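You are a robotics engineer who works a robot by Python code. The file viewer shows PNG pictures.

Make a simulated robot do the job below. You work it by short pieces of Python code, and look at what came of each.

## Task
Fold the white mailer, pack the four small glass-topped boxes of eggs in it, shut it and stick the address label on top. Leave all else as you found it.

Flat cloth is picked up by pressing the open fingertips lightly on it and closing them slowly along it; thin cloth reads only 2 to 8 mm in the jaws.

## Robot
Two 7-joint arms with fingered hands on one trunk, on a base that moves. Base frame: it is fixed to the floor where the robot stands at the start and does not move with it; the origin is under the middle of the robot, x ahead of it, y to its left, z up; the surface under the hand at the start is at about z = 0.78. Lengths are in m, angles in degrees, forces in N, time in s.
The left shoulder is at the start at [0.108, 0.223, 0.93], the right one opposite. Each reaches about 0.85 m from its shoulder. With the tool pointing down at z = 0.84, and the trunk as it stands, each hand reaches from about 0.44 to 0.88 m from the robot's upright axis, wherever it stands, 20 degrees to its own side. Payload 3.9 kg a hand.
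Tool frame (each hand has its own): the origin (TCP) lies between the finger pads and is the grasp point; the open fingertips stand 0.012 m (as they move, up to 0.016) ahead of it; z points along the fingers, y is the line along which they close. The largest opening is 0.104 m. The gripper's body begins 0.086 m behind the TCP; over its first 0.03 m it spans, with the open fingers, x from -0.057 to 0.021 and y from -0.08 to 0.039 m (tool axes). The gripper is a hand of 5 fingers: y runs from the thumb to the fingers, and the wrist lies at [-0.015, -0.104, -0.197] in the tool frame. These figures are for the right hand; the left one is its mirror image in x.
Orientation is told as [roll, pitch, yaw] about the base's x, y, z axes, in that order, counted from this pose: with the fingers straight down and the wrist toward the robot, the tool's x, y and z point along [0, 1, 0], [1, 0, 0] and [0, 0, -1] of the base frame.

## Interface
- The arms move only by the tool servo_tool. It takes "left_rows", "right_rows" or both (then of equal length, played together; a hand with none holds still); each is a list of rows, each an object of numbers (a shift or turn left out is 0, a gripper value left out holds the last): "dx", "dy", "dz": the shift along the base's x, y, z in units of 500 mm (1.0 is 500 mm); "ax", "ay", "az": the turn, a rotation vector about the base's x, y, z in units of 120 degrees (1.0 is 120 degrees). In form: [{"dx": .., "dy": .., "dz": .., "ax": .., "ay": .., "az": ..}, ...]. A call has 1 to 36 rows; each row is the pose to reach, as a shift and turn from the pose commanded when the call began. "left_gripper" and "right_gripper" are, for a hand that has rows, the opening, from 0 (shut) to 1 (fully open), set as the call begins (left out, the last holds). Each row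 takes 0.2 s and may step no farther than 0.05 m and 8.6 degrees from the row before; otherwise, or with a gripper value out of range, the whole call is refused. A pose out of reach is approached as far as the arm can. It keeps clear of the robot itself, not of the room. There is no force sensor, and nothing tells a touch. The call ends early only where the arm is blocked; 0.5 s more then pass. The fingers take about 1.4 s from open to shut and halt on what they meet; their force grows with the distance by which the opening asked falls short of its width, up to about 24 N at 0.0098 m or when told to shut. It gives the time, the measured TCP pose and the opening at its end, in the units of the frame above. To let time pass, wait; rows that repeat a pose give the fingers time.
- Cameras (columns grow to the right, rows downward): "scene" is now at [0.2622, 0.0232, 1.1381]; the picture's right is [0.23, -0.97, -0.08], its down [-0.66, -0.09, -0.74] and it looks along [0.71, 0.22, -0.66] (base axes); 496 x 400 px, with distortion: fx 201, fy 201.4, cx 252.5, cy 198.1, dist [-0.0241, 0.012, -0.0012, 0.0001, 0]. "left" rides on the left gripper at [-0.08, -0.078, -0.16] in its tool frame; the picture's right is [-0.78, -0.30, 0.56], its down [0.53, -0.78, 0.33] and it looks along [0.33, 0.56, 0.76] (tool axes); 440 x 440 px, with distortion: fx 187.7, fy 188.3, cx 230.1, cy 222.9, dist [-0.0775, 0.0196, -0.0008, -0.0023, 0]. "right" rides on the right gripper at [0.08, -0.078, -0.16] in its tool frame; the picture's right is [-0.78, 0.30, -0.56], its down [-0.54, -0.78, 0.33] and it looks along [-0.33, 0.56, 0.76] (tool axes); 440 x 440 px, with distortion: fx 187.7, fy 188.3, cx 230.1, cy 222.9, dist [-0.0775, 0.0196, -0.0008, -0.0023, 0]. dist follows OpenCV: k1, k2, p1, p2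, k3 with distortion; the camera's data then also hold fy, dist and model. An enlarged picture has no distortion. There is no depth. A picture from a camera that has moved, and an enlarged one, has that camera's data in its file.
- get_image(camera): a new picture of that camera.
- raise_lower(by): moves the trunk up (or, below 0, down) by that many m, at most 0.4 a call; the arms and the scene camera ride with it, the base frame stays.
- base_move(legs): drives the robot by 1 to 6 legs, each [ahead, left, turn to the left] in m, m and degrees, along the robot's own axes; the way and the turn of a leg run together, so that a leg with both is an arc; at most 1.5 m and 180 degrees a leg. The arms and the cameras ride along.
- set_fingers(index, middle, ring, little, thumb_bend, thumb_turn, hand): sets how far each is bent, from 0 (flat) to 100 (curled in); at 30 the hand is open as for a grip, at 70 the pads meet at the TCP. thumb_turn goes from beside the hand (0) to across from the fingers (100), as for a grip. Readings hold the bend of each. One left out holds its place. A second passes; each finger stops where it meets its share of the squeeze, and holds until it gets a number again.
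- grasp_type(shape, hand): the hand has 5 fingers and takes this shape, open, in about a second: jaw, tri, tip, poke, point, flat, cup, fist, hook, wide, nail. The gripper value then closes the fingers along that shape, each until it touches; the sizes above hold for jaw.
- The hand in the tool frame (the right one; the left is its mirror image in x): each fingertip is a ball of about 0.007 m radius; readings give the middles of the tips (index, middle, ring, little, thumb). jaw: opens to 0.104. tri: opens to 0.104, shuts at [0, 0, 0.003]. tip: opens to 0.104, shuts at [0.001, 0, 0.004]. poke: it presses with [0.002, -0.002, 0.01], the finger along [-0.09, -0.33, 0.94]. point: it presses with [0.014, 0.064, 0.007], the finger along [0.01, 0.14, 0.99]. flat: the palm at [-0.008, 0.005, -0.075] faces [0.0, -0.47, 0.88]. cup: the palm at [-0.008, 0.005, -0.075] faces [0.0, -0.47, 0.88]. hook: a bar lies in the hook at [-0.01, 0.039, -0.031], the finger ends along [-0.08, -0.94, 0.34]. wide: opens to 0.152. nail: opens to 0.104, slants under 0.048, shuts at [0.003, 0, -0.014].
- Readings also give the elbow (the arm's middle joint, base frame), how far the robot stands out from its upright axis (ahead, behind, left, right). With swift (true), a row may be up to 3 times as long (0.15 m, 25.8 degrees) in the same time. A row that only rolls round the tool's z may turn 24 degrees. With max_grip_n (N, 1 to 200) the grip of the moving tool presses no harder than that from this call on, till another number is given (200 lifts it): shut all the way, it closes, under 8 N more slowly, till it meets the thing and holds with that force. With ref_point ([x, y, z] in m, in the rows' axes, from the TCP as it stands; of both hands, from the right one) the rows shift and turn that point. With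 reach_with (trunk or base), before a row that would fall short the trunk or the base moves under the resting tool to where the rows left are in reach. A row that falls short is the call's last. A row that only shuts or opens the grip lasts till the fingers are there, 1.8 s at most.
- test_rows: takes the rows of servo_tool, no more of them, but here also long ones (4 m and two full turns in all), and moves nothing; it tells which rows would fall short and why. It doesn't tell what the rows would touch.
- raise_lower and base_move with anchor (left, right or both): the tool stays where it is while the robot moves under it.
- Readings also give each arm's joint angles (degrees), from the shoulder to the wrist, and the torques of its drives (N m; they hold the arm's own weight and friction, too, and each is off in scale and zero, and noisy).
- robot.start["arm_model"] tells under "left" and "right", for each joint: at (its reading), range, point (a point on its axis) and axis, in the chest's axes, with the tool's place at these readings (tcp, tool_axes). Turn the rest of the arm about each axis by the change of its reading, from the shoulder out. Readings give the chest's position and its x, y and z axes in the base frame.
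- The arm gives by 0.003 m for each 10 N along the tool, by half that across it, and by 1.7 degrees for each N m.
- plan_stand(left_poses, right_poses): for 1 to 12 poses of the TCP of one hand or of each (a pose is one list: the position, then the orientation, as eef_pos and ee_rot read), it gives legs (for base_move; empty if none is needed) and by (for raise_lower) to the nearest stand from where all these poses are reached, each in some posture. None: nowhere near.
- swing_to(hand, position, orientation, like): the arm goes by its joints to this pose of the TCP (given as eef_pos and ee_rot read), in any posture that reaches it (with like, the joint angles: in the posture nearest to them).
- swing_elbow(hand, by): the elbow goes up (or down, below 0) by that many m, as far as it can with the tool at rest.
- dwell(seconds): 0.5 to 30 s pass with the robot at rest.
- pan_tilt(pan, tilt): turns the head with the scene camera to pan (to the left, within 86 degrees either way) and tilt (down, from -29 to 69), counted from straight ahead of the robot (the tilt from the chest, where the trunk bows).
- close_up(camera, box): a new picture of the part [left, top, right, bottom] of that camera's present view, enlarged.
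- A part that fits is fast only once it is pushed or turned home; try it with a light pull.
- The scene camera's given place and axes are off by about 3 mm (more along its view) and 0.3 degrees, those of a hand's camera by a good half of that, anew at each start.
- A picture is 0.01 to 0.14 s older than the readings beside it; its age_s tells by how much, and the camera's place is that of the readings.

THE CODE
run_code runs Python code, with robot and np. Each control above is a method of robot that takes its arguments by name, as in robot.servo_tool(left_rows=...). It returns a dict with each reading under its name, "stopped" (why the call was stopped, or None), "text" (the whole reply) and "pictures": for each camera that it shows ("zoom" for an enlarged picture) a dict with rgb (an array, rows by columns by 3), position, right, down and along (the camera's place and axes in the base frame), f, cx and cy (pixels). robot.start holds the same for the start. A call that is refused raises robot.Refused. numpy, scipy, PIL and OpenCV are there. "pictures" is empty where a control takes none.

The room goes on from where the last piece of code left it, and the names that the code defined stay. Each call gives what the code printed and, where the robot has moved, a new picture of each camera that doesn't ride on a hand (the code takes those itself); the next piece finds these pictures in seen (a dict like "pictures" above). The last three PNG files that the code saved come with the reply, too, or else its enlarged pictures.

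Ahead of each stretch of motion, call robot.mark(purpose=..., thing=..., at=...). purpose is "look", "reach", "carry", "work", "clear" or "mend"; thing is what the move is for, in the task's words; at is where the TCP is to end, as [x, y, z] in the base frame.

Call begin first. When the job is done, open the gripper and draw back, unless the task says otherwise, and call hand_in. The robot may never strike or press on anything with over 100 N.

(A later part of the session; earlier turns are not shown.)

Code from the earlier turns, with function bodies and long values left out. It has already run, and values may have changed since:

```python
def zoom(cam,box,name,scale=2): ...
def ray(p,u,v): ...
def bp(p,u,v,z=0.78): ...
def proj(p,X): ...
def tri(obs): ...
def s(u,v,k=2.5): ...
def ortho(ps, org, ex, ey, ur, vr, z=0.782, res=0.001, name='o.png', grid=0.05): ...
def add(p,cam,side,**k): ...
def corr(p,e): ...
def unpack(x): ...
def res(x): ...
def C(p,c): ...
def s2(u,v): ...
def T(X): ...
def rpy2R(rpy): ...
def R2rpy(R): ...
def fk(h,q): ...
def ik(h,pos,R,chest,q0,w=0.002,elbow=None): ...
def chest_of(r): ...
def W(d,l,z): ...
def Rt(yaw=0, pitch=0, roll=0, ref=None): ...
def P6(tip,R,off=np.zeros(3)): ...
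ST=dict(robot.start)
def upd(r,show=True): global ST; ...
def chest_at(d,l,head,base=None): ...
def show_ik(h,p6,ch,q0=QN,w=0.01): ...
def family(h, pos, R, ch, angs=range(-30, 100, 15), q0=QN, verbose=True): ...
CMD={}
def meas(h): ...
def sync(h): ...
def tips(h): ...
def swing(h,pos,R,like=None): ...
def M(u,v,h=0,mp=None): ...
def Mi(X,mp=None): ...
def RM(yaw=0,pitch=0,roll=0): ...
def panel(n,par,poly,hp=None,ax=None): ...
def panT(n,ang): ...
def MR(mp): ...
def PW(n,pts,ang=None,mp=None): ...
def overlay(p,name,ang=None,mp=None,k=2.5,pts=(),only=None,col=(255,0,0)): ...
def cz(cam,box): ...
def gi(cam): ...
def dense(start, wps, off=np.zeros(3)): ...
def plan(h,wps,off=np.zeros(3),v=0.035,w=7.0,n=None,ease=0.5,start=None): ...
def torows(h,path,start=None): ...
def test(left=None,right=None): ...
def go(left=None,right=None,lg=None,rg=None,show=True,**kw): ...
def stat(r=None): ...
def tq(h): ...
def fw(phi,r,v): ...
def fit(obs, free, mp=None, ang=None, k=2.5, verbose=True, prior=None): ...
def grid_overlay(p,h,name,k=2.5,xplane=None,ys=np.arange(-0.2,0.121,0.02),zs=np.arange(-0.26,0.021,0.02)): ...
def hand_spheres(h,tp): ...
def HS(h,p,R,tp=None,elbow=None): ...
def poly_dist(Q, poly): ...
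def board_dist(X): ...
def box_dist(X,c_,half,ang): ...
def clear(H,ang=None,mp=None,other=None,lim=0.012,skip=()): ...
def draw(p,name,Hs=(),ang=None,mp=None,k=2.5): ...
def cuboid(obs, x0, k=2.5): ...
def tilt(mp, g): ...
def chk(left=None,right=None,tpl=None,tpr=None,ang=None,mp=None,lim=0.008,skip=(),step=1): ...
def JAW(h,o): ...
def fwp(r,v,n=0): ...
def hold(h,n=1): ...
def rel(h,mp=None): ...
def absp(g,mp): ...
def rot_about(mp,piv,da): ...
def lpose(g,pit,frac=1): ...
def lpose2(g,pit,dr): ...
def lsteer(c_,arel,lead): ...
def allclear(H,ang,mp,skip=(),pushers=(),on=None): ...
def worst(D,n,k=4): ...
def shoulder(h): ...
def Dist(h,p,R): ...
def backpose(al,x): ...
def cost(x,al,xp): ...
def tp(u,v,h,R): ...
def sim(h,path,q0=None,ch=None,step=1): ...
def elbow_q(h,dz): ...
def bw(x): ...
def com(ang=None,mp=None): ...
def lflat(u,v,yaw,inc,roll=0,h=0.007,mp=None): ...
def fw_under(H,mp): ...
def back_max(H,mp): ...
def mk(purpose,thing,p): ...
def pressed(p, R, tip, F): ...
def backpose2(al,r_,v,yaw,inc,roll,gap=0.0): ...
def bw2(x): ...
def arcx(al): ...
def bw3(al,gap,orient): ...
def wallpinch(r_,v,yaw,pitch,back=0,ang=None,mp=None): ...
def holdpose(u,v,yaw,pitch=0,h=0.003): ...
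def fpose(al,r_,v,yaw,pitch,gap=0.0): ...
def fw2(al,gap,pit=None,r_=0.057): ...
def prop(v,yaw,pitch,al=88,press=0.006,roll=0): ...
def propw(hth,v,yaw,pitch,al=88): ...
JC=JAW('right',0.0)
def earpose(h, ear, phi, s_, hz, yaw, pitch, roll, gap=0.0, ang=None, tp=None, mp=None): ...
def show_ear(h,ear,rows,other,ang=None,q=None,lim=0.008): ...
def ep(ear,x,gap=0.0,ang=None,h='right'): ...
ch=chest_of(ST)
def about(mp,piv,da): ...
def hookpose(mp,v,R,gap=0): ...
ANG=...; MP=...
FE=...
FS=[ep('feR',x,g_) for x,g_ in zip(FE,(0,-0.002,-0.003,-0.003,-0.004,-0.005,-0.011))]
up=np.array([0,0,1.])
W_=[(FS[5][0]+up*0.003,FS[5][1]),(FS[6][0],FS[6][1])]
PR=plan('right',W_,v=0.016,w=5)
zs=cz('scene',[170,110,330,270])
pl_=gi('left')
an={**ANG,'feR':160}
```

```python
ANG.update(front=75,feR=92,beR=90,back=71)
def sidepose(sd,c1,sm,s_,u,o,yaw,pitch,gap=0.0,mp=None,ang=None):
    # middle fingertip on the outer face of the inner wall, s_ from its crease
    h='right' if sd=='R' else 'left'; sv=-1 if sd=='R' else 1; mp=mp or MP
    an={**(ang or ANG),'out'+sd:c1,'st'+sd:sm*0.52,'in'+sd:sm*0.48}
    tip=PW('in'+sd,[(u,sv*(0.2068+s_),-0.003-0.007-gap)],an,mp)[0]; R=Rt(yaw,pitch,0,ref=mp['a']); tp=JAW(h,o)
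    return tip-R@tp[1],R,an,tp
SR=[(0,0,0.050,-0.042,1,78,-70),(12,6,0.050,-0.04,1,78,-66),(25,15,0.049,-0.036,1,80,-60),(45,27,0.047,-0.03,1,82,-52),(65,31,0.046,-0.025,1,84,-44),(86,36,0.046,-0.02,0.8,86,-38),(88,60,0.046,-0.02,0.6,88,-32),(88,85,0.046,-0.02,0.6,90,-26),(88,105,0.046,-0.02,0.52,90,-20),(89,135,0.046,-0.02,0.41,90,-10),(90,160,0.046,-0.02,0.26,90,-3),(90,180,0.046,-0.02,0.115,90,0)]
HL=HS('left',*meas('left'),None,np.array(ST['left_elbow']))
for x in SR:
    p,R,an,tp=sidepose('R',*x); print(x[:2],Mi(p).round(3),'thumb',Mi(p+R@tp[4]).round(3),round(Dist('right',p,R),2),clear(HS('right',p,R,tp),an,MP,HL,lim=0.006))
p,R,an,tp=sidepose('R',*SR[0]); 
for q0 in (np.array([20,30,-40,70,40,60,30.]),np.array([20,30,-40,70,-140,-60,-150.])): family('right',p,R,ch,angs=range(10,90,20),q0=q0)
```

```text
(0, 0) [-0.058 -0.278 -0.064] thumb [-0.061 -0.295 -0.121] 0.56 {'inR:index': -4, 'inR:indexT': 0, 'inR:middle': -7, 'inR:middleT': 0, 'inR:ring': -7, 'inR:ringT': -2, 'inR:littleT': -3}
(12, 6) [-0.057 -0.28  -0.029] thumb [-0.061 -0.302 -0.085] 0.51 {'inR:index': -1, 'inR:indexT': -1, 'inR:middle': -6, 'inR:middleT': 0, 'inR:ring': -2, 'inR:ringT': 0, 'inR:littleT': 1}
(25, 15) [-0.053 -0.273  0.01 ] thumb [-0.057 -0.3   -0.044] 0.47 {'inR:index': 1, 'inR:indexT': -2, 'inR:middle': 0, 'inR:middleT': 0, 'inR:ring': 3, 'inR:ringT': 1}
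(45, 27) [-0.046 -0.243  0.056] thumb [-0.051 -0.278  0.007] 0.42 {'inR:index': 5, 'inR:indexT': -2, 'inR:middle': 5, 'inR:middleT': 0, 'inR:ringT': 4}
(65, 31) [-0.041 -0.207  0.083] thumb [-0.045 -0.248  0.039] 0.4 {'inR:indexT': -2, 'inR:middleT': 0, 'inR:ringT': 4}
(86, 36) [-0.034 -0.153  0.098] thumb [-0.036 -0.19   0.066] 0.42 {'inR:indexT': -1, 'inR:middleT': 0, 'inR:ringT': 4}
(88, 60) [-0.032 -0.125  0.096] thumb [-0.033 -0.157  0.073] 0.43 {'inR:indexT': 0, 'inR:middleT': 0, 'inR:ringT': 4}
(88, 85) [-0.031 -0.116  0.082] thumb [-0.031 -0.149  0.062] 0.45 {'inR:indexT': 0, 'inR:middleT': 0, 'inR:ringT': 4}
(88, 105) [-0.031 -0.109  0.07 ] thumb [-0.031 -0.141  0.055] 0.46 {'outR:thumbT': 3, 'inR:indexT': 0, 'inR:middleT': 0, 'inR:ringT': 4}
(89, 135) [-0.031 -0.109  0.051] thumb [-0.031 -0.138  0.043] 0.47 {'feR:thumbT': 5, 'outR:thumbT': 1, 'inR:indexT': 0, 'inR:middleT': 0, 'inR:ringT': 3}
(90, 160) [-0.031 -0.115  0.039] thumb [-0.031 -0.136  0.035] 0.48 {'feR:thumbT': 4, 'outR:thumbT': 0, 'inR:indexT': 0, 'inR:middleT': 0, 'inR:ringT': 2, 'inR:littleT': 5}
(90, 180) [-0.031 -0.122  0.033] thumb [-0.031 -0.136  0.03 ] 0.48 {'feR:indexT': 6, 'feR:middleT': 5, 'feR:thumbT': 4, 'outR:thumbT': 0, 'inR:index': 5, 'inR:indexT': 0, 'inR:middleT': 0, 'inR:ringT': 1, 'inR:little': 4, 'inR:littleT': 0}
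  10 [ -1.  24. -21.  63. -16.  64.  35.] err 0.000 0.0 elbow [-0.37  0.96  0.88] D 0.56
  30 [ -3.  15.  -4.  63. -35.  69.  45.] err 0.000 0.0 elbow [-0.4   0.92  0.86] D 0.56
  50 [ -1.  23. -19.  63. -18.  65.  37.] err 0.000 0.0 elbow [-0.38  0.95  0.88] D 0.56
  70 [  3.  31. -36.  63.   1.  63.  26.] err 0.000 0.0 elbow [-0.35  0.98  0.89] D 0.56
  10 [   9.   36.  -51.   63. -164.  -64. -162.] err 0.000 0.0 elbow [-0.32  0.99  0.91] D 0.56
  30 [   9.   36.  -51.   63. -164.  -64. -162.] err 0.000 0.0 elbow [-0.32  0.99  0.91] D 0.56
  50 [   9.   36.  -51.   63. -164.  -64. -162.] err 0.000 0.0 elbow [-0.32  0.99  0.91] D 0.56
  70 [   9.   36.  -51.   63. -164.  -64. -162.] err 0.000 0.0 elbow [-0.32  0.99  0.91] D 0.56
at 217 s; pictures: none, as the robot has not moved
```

```python
def sp(x,gap=0,sd='R'): return sidepose(sd,*x,gap=gap)[:2]
pR,RR=CMD['right']
e1=ep('feR',FE[5],-0.002); 
ps,Rs=sp(SR[0],0.022); pre=ps-Rs[:,2]*np.array([1,1,0])*0.05
EX=plan('right',[(e1[0]+M(0,0.006,0.015)-M(0,0,0),e1[1]),(M(-0.022,-0.10,0.065),RM(88,-26,6)),(M(-0.028,-0.115,0.105),RM(86,-30,3))],v=0.022)
TR=plan('right',[(M(-0.04,-0.2,0.115),RM(84,-42)),(M(-0.06,-0.31,0.06),RM(80,-58)),(M(-0.068,-0.345,-0.03),RM(78,-68)),(pre,Rs)],v=0.04,start=EX[-1])
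IN=plan('right',[(ps,Rs)],v=0.025,start=TR[-1])
LF=plan('right',[sp(x,g_) for x,g_ in zip(SR,(0.008,0.005,0.001,0,0,0,0,0,0,0,0,0))],v=0.025,w=6,start=IN[-1])
chk(right=EX,tpr=JC,lim=0.004,skip=('feR',)); chk(right=TR+IN,tpr=JAW('right',1),lim=0.012)
q=sim('right',EX+TR+IN,step=2); q=sim('right',LF,q0=q,step=2)
```

```text
end q {'left': array([  75.,   23., -100.,   59.,   90.,  -31.,   -8.]), 'right': array([  78.,   43., -103.,   99.,   43.,   -3.,   37.])}
13 {'R': {'inR:middle': 9}}
end q {'left': array([  75.,   23., -100.,   59.,   90.,  -31.,   -8.]), 'right': array([  46.,   30., -135.,   55.,   82.,   93.,   -3.])}
0 [  85.   24. -129.   76.   45.   22.   50.] [-0.09  0.86  1.13] 
2 [  83.   33. -120.   85.   47.   12.   41.] [-0.1   0.91  1.13] 
4 [  84.   38. -115.   92.   46.    4.   39.] [-0.11  0.94  1.14] 
6 [  78.   43. -103.   99.   43.   -3.   37.] [-0.12  0.97  1.12] 
8 [ 58.  55. -83. 108.  34.  -2.  32.] [-0.18  1.03  1.07] 
10 [ 29.  63. -62. 112.  34.  12.  19.] [-0.25  1.08  1.04] 
12 [ 13.  66. -58. 106.  37.  36.  10.] [-0.29  1.11  1.04] 
14 [  8.  57. -60.  88.  33.  56.   9.] [-0.31  1.08  0.99] 
16 [ 11.  44. -63.  64.  28.  71.  12.] [-0.31  1.03  0.94] 
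18 [ 13.  38. -64.  57.  27.  73.  13.] [-0.3   1.    0.92] 
20 [ 16.  35. -64.  55.  26.  71.  13.] [-0.29  0.98  0.91] 
min elbow l 0.861
0 [ 15.  37. -64.  60.  27.  68.  13.] [-0.3   0.99  0.92] 
2 [ 14.  48. -62.  80.  30.  53.  10.] [-0.29  1.04  0.96] 
4 [ 17.  56. -61.  95.  32.  37.  12.] [-0.28  1.07  0.99] 
6 [ 25.  59. -62. 104.  33.  21.  16.] [-0.26  1.07  1.01] 
8 [ 42.  57. -72. 107.  33.   6.  24.] [-0.22  1.05  1.04] 
10 [ 58.  51. -85. 104.  37.  -1.  27.] [-0.17  1.01  1.06] 
12 [  81.   41. -109.   97.   47.   -3.   31.] [-0.12  0.95  1.12] 
14 [  94.   30. -126.   93.   57.   -4.   35.] [-0.09  0.9   1.18] 
16 [  96.   24. -128.   88.   90.  -14.    7.] [-0.09  0.86  1.19] 
17 [  96.   23. -128.   88.   92.  -17.    5.] [-0.09  0.86  1.19] 
min elbow l 0.854
at 217 s; pictures: none, as the robot has not moved
```

```python
mk('reach','white mailer (right side wall)',ps)
r=go(right=EX,show=False)
TI=plan('right',[(M(-0.04,-0.2,0.118),RM(84,-42)),(M(-0.06,-0.31,0.075),RM(80,-58)),(M(-0.068,-0.352,-0.03),RM(78,-68)),(pre,Rs)],v=0.04)
r=go(right=TI,rg=1.0)
zs=cz('scene',[170,110,350,290]); pl_=gi('left'); pr_=gi('right')
overlay(zs,'/tmp/a_s.png',k=2.5); overlay(pl_,'/tmp/a_l.png',k=2); overlay(pr_,'/tmp/a_r.png',k=2)
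print(Mi(tips('right')).round(3))
```

```text
left T [0.063  0.3652 0.7923] err mm [ 4.3 -1.6 18.7] deg [-1.  -1.7 -0.1] w 0.0957 elb [-0.3   0.21  1.1 ] q [  77   24 -101   62   88  -30   -5]
right T [-0.0916  0.7043  0.6983] err mm [ 0.8 -0.1  0.8] deg [-0.2 -0.2  0.2] w 0.0974 elb [-0.31  1.01  0.92] q [ 10  39 -59  58  23  73  15]
t 222.1 
[[-0.068 -0.3   -0.032]
 [-0.052 -0.302 -0.031]
 [-0.035 -0.309 -0.03 ]
 [-0.025 -0.331 -0.026]
 [-0.07  -0.342 -0.142]]
at 222 s; pictures: scene, a_s.png, a_l.png, a_r.png
```

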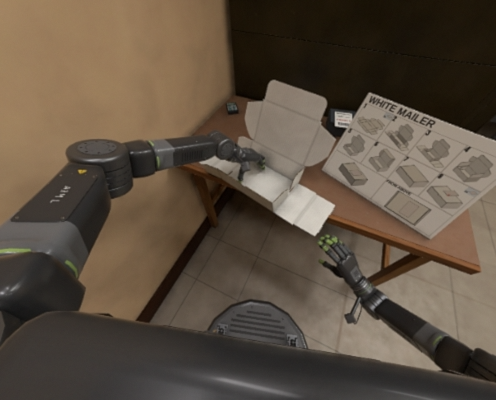

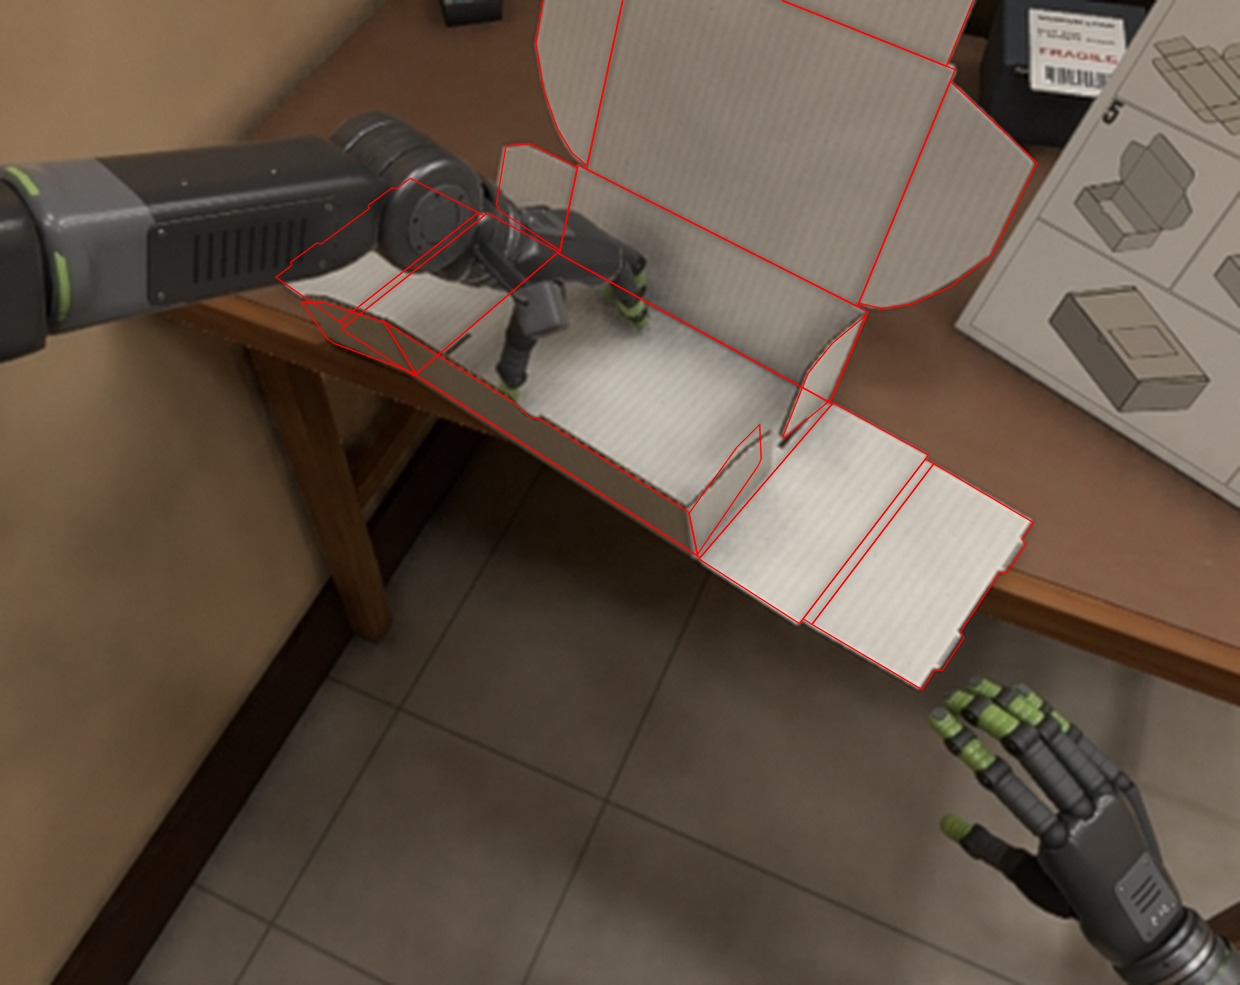

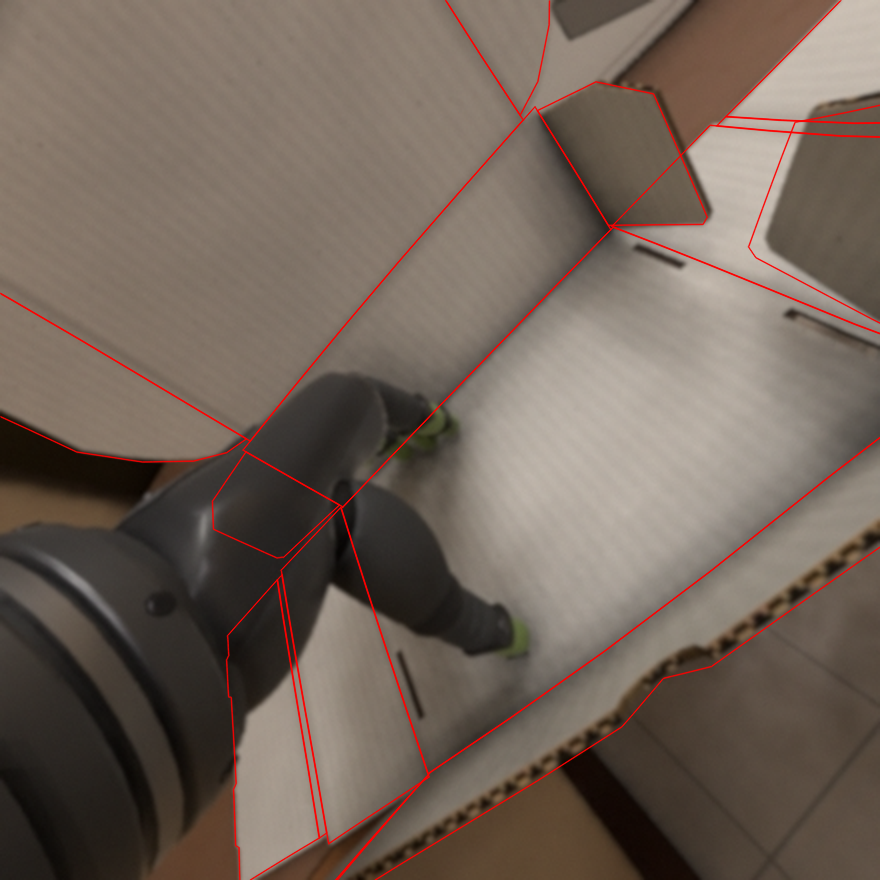

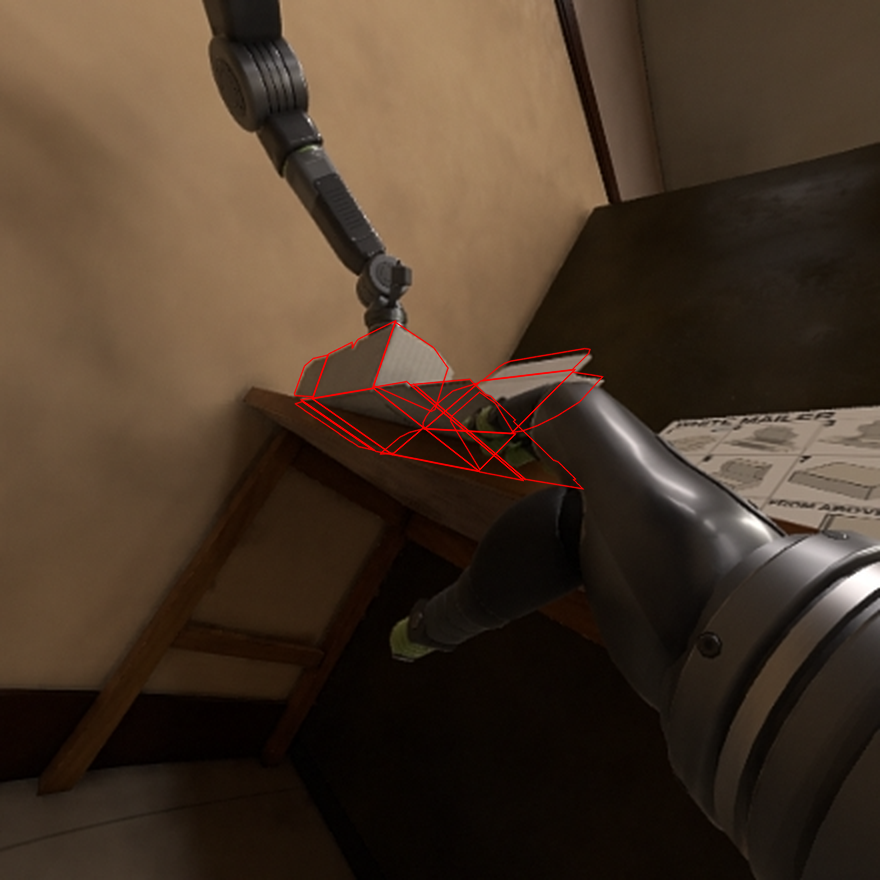

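```python
ANG.update(front=76,feR=86)
SR[5]=(80,34,0.046,-0.022,1,85,-40)
IN=plan('right',[(ps,Rs)],v=0.028)
LF=plan('right',[sp(x,g_) for x,g_ in zip(SR[:6],(0.008,0.005,0.001,0,0,0))],v=0.024,w=6,start=IN[-1])
mk('work','white mailer (right side wall)',LF[-1][0])
r=go(right=IN+LF)
zs=cz('scene',[190,120,330,260]); pl_=gi('left'); pr_=gi('right')
an=sidepose('R',*SR[5])[2]
overlay(zs,'/tmp/a_s.png',an,k=2.5); overlay(pl_,'/tmp/a_l.png',an,k=2); overlay(pr_,'/tmp/a_r.png',an,k=2)
```

```text
left T [0.0632 0.3655 0.7923] err mm [ 4.4 -2.  18.7] deg [-1.  -1.7 -0.1] w 0.0962 elb [-0.3   0.21  1.1 ] q [  77   24 -101   62   88  -30   -5]
right T [-0.0281  0.5681  0.8758] err mm [-1.4 -0.7  0.9] deg [-0.3 -0.1  0.2] w 0.0971 elb [-0.19  1.04  1.05] q [ 49  55 -77 107  27   1  33]
t 225.6
at 226 s; pictures: scene, a_s.png, a_l.png, a_r.png
```

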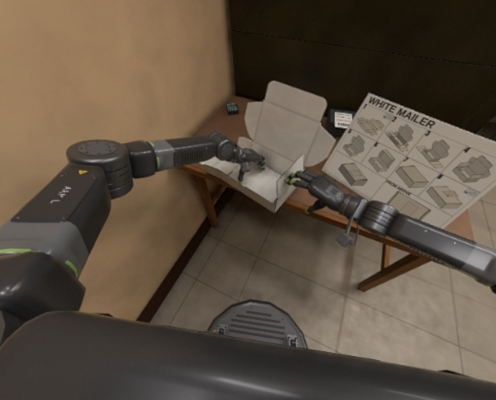

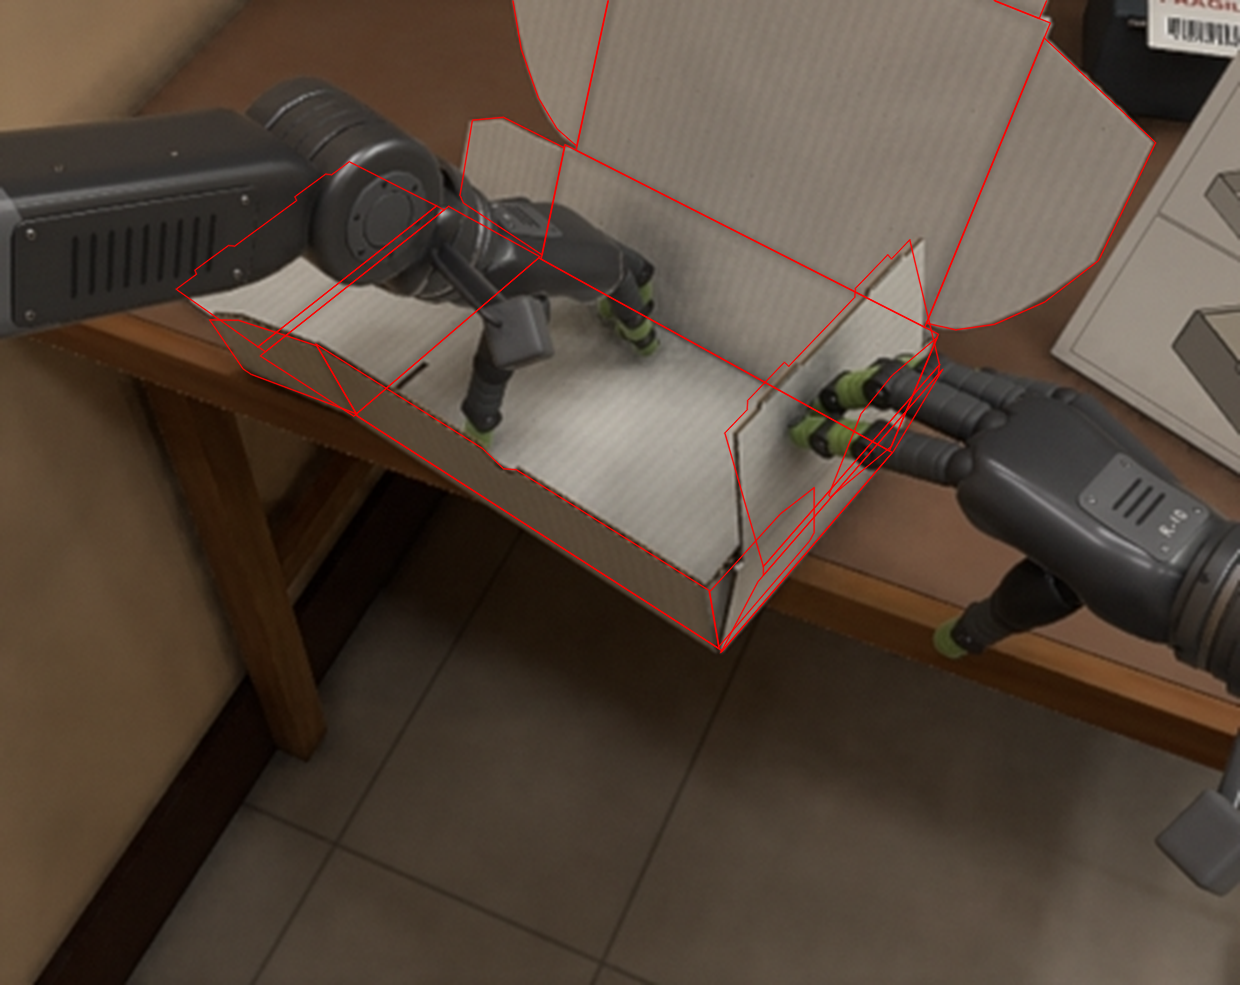

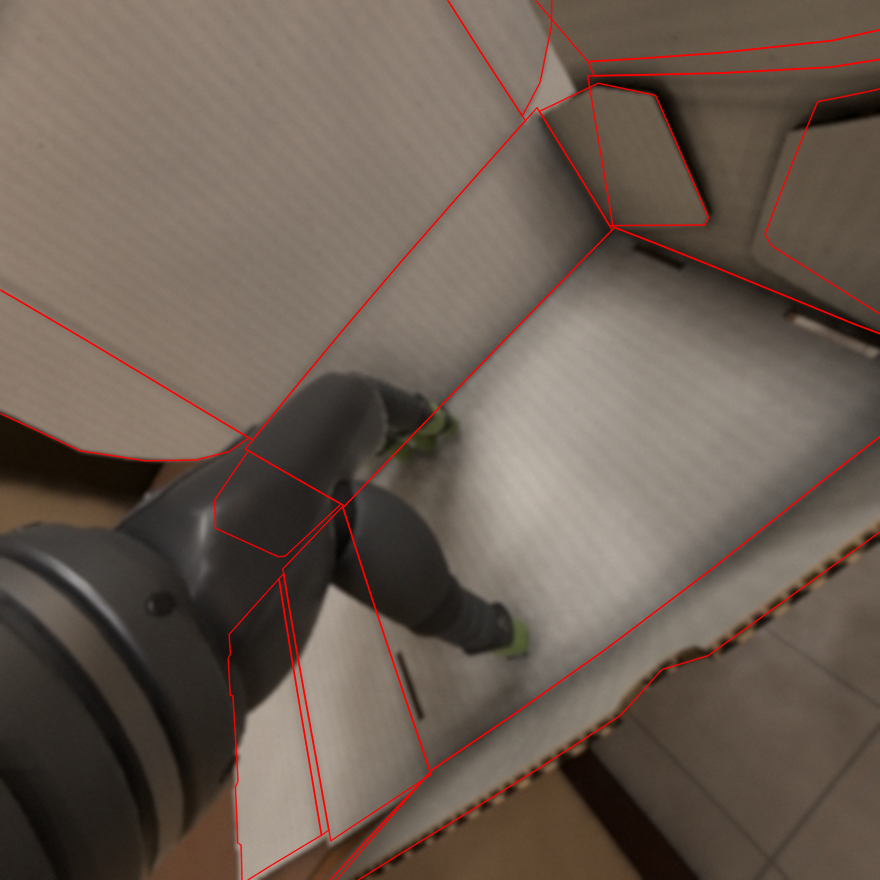

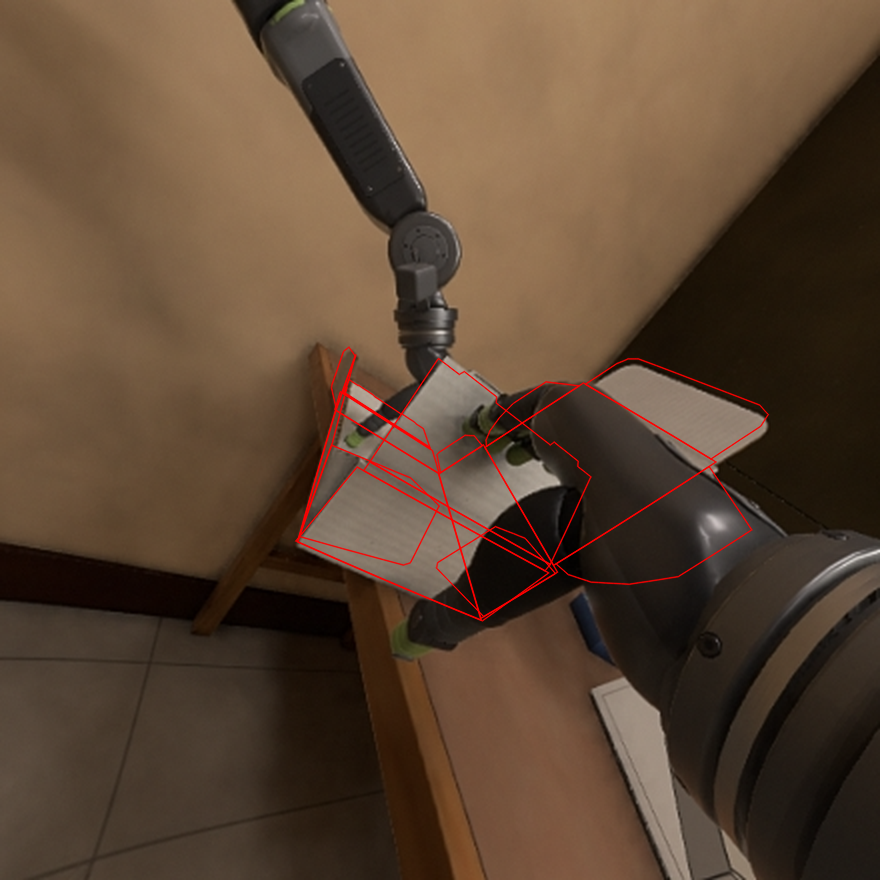

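```python
ANG.update(feR=90)
def rollrows(sd,keys,n,o0,o1,rate=0.15):
    # keys: (c1,sum,s,u,yaw,pitch); the opening goes from o0 to o1 at the fingers' own pace
    K=np.array(keys,float); out=[]
    for i in range(n):
        t=(i+1)/n*(len(K)-1); x=[np.interp(t,np.arange(len(K)),K[:,j]) for j in range(6)]
        o=max(o1,o0-rate*(i+1.5)); out.append(sidepose(sd,x[0],x[1],x[2],x[3],o,x[4],x[5])[:2])
    return out
PR=rollrows('R',[(86,20,0.046,-0.022,85,-40),(87,45,0.046,-0.02,87,-35),(87,72,0.046,-0.02,89,-29),(88,100,0.046,-0.02,90,-21)],9,1.0,0.58)
print([round(float(np.linalg.norm(a[0]-b[0])),3) for a,b in zip([CMD['right']]+PR,PR)])
r=go(right=PR,rg=0.58)
print(Mi(tips('right')).round(3))
zs=cz('scene',[190,120,330,260]); pl_=gi('left'); pr_=gi('right')
an={**ANG,'outR':88,'stR':52,'inR':48}
overlay(zs,'/tmp/a_s.png',an,k=2.5); overlay(pl_,'/tmp/a_l.png',an,k=2); overlay(pr_,'/tmp/a_r.png',an,k=2)
```

```text
[0.02, 0.014, 0.009, 0.007, 0.007, 0.007, 0.007, 0.007, 0.007]
left T [0.0626 0.3655 0.7925] err mm [ 3.8 -1.8 18.9] deg [-1.  -1.9 -0.2] w 0.0965 elb [-0.3   0.21  1.1 ] q [  76   24 -100   62   88  -30   -5]
right T [-0.005   0.5065  0.8646] err mm [1.4 1.2 8.1] deg [ 1.1 -0.7  0.2] w 0.0612 elb [-0.1   0.93  1.15] q [  88   37 -116   96   43   -3   41]
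t 230.1 
[[-0.037 -0.074  0.091]
 [-0.02  -0.075  0.092]
 [-0.004 -0.076  0.094]
 [ 0.012 -0.078  0.107]
 [-0.03  -0.145  0.064]]
at 230 s; pictures: scene, a_s.png, a_l.png, a_r.png
```

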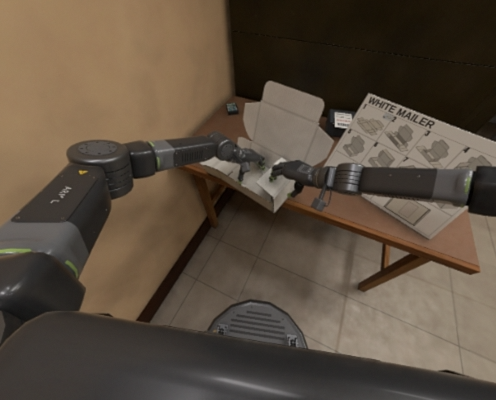

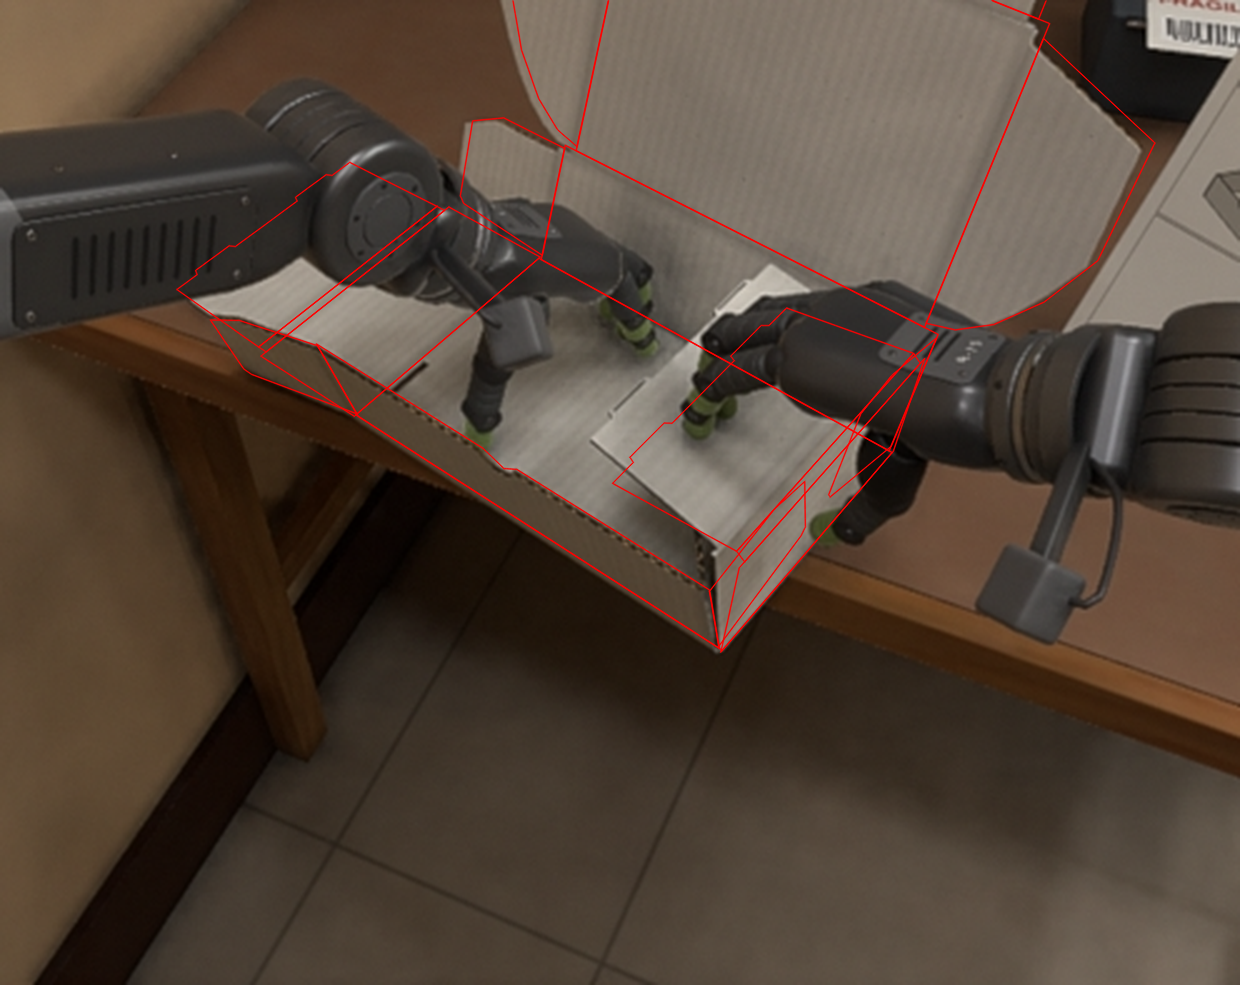

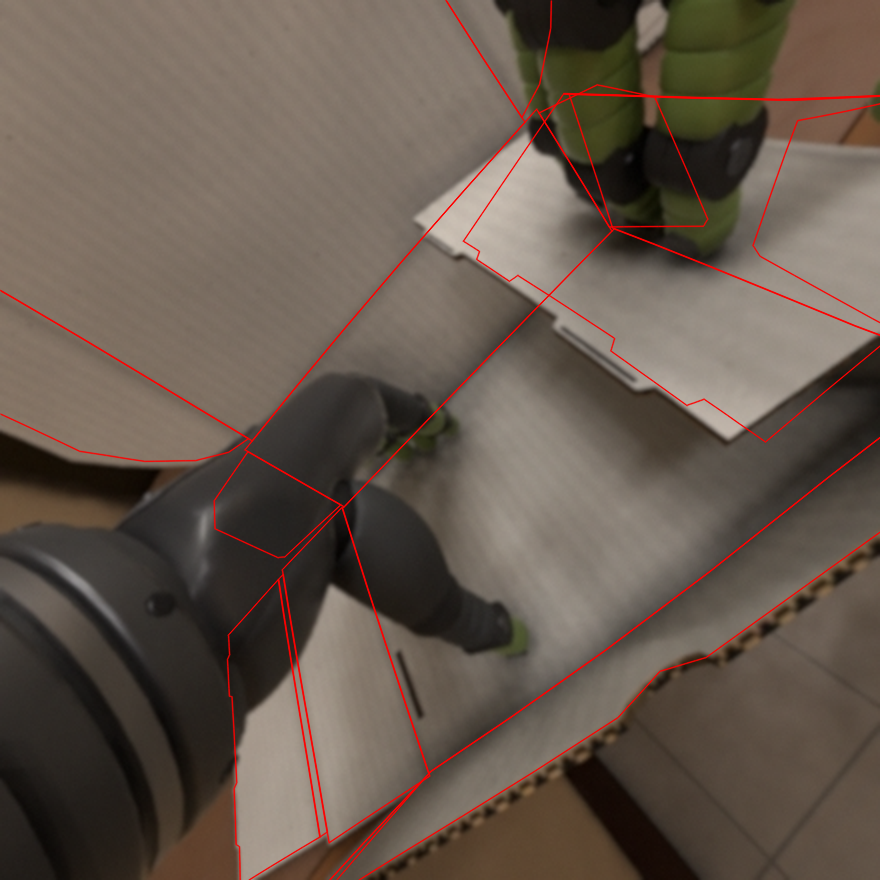

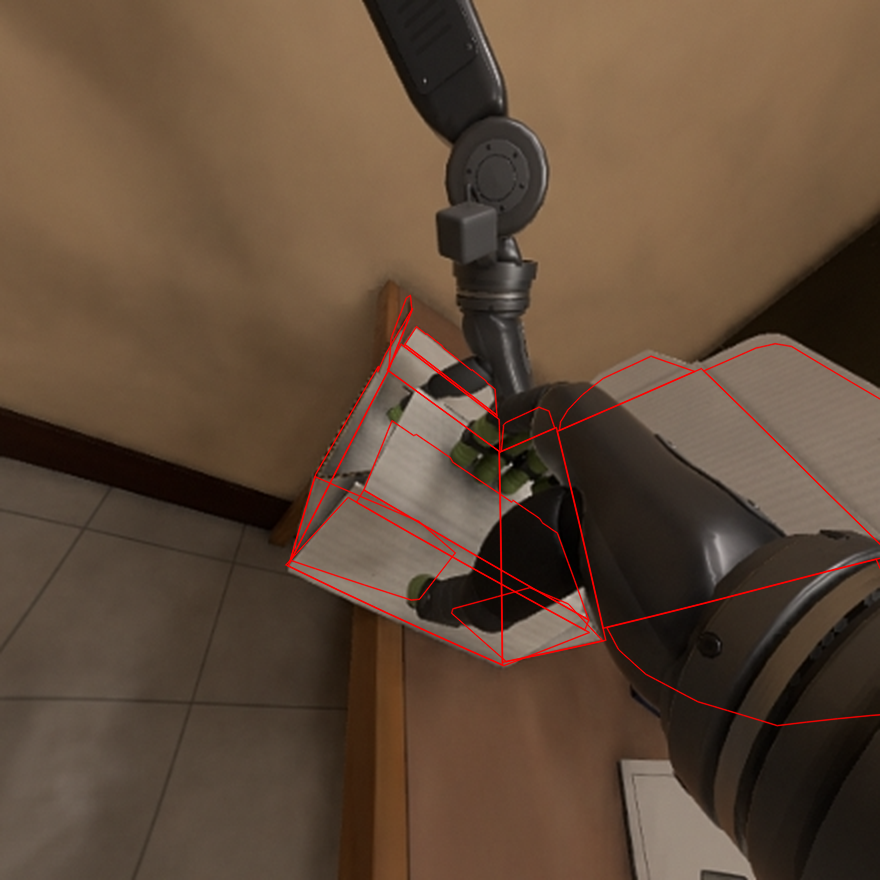

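```python
z1=cz('scene',[250,170,290,215]); z2=cz('right',[135,185,235,295]); z3=cz('left',[300,120,440,260])
an={**ANG,'outR':97,'stR':38,'inR':38,'feR':112,'beR':112,'back':73}
m_,a_=fit([(pr_,'outR',(-0.0828,-0.2005,-0.003),(356,488),2),(pr_,'inR',(-0.0755,-0.2805,-0.003),(414,392),2),(pl_,'inR',(-0.0755,-0.2805,-0.003),(727,438),2),(pl_,'inR',(0.0755,-0.2805,-0.003),(415,219),2),(zs,'inR',(-0.0755,-0.2805,-0.003),(591,439)),(zs,'inR',(0.0755,-0.2805,-0.003),(771,265)),(zs,'outR',(-0.0828,-0.2005,-0.003),(717,554)),(zs,'duR',(0.286,-0.1806),(1140,153))],['outR','stR','inR','back'],ang=an)
for z,n in((z1,'s'),(z2,'r'),(z3,'l')): overlay(z,'/tmp/a_%s.png'%n,a_,k=2,only=['feR'])
```

```text
{'outR': 97.8, 'stR': 16.6, 'inR': 59.2, 'back': 76.3} res [-1.1 -2.8  0.6 -2.  -1.7 -1.1  0.9  1.2  1.7  1.2  1.3  0.8  1.6  1.1  0.2  0.2] centreT [0.0512 0.4064 0.7836] rel -14.0
at 232 s; pictures: a_s.png, a_r.png, a_l.png
```

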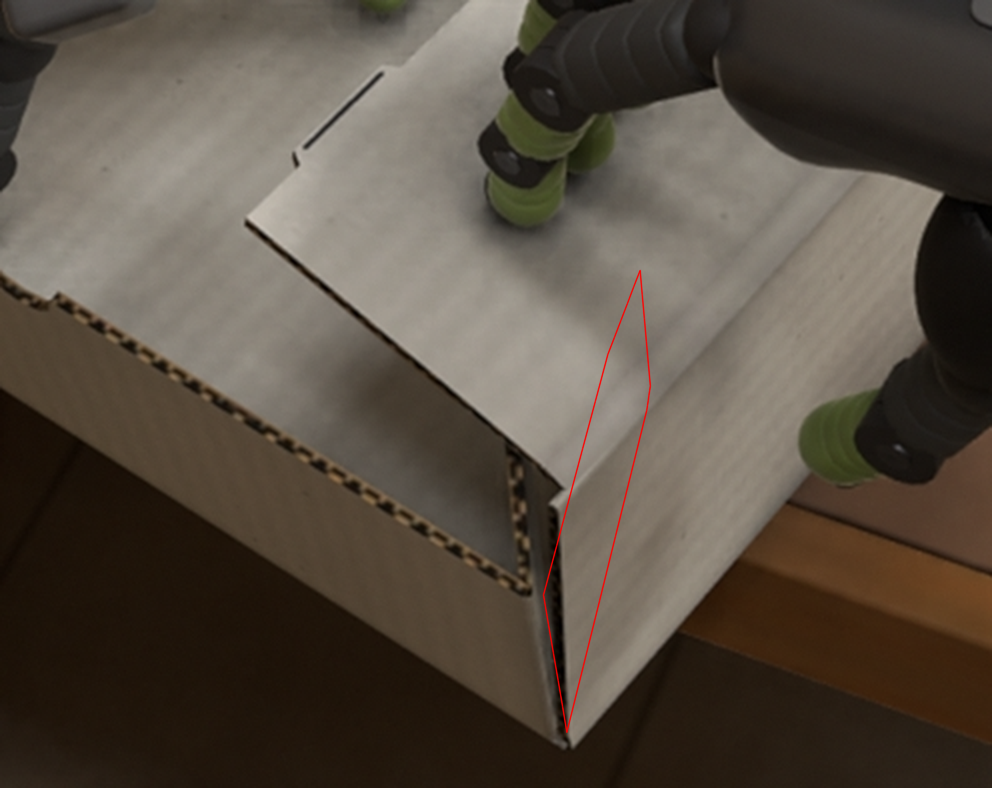

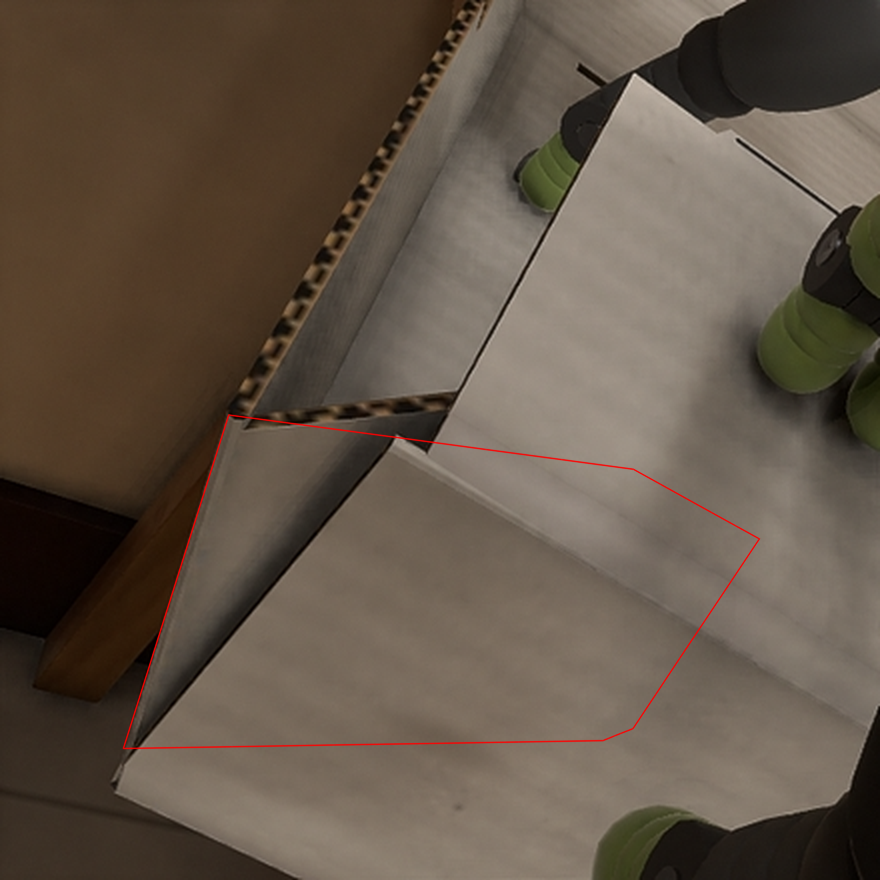

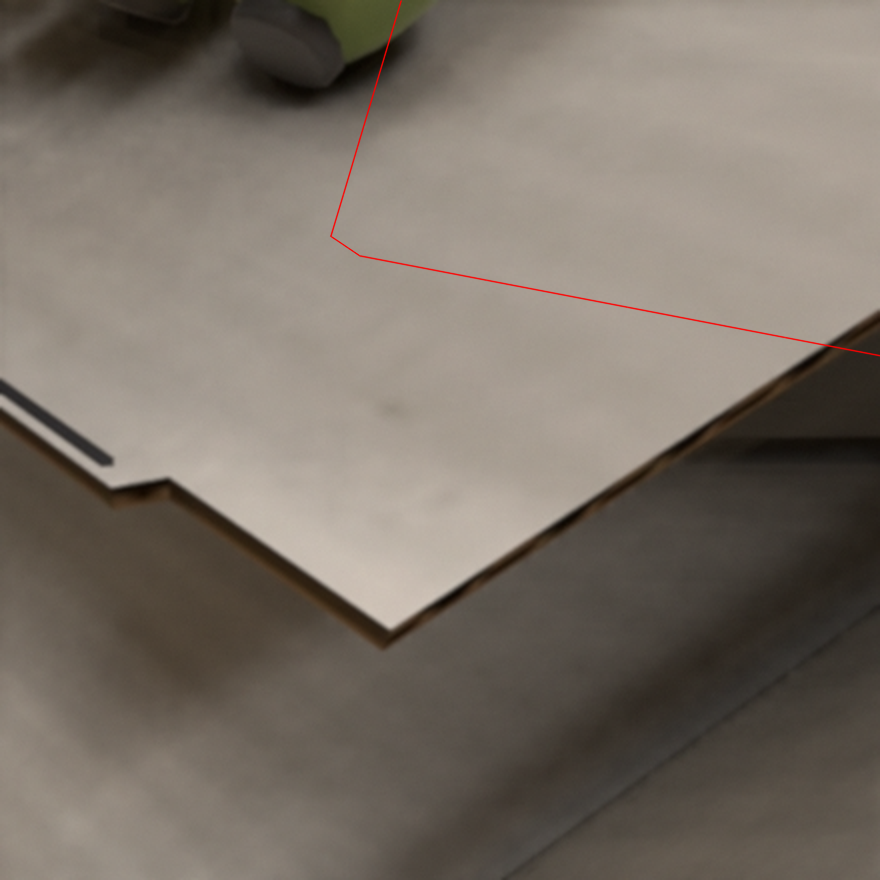

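```python
def dM(du,dv,dh): return M(du,dv,dh)-M(0,0,0)
pR,RR=CMD['right']
mk('work','white mailer (right side wall)',pR+dM(0,-0.022,0.019))
r=go(right=plan('right',[(pR+dM(0,-0.008,0.010),RR),(pR+dM(0,-0.022,0.019),RR)],n=3))
print(Mi(tips('right')).round(3))
zs=cz('scene',[190,120,330,260]); pl_=gi('left'); pr_=gi('right'); z2=cz('right',[135,165,255,295])
an={**ANG,'outR':86,'stR':30,'inR':39,'back':74}
overlay(zs,'/tmp/a_s.png',an,k=2.5); overlay(pl_,'/tmp/a_l.png',an,k=2); overlay(z2,'/tmp/a_r.png',an,k=2,only=['feR','outR'])
```

```text
left T [0.0633 0.3652 0.7922] err mm [ 4.6 -1.7 18.6] deg [-0.9 -1.7 -0.1] w 0.0945 elb [-0.3   0.21  1.1 ] q [  77   24 -100   62   88  -30   -5]
right T [-0.0118  0.5304  0.877 ] err mm [-0.7 -0.8  1.5] deg [-0.  -0.1  0.2] w 0.0608 elb [-0.11  0.95  1.17] q [  92   40 -120  101   45   -4   41]
t 233.4 
[[-0.038 -0.1    0.103]
 [-0.019 -0.099  0.103]
 [-0.005 -0.101  0.106]
 [ 0.011 -0.102  0.119]
 [-0.031 -0.17   0.077]]
at 234 s; pictures: scene, a_s.png, a_l.png, a_r.png
```

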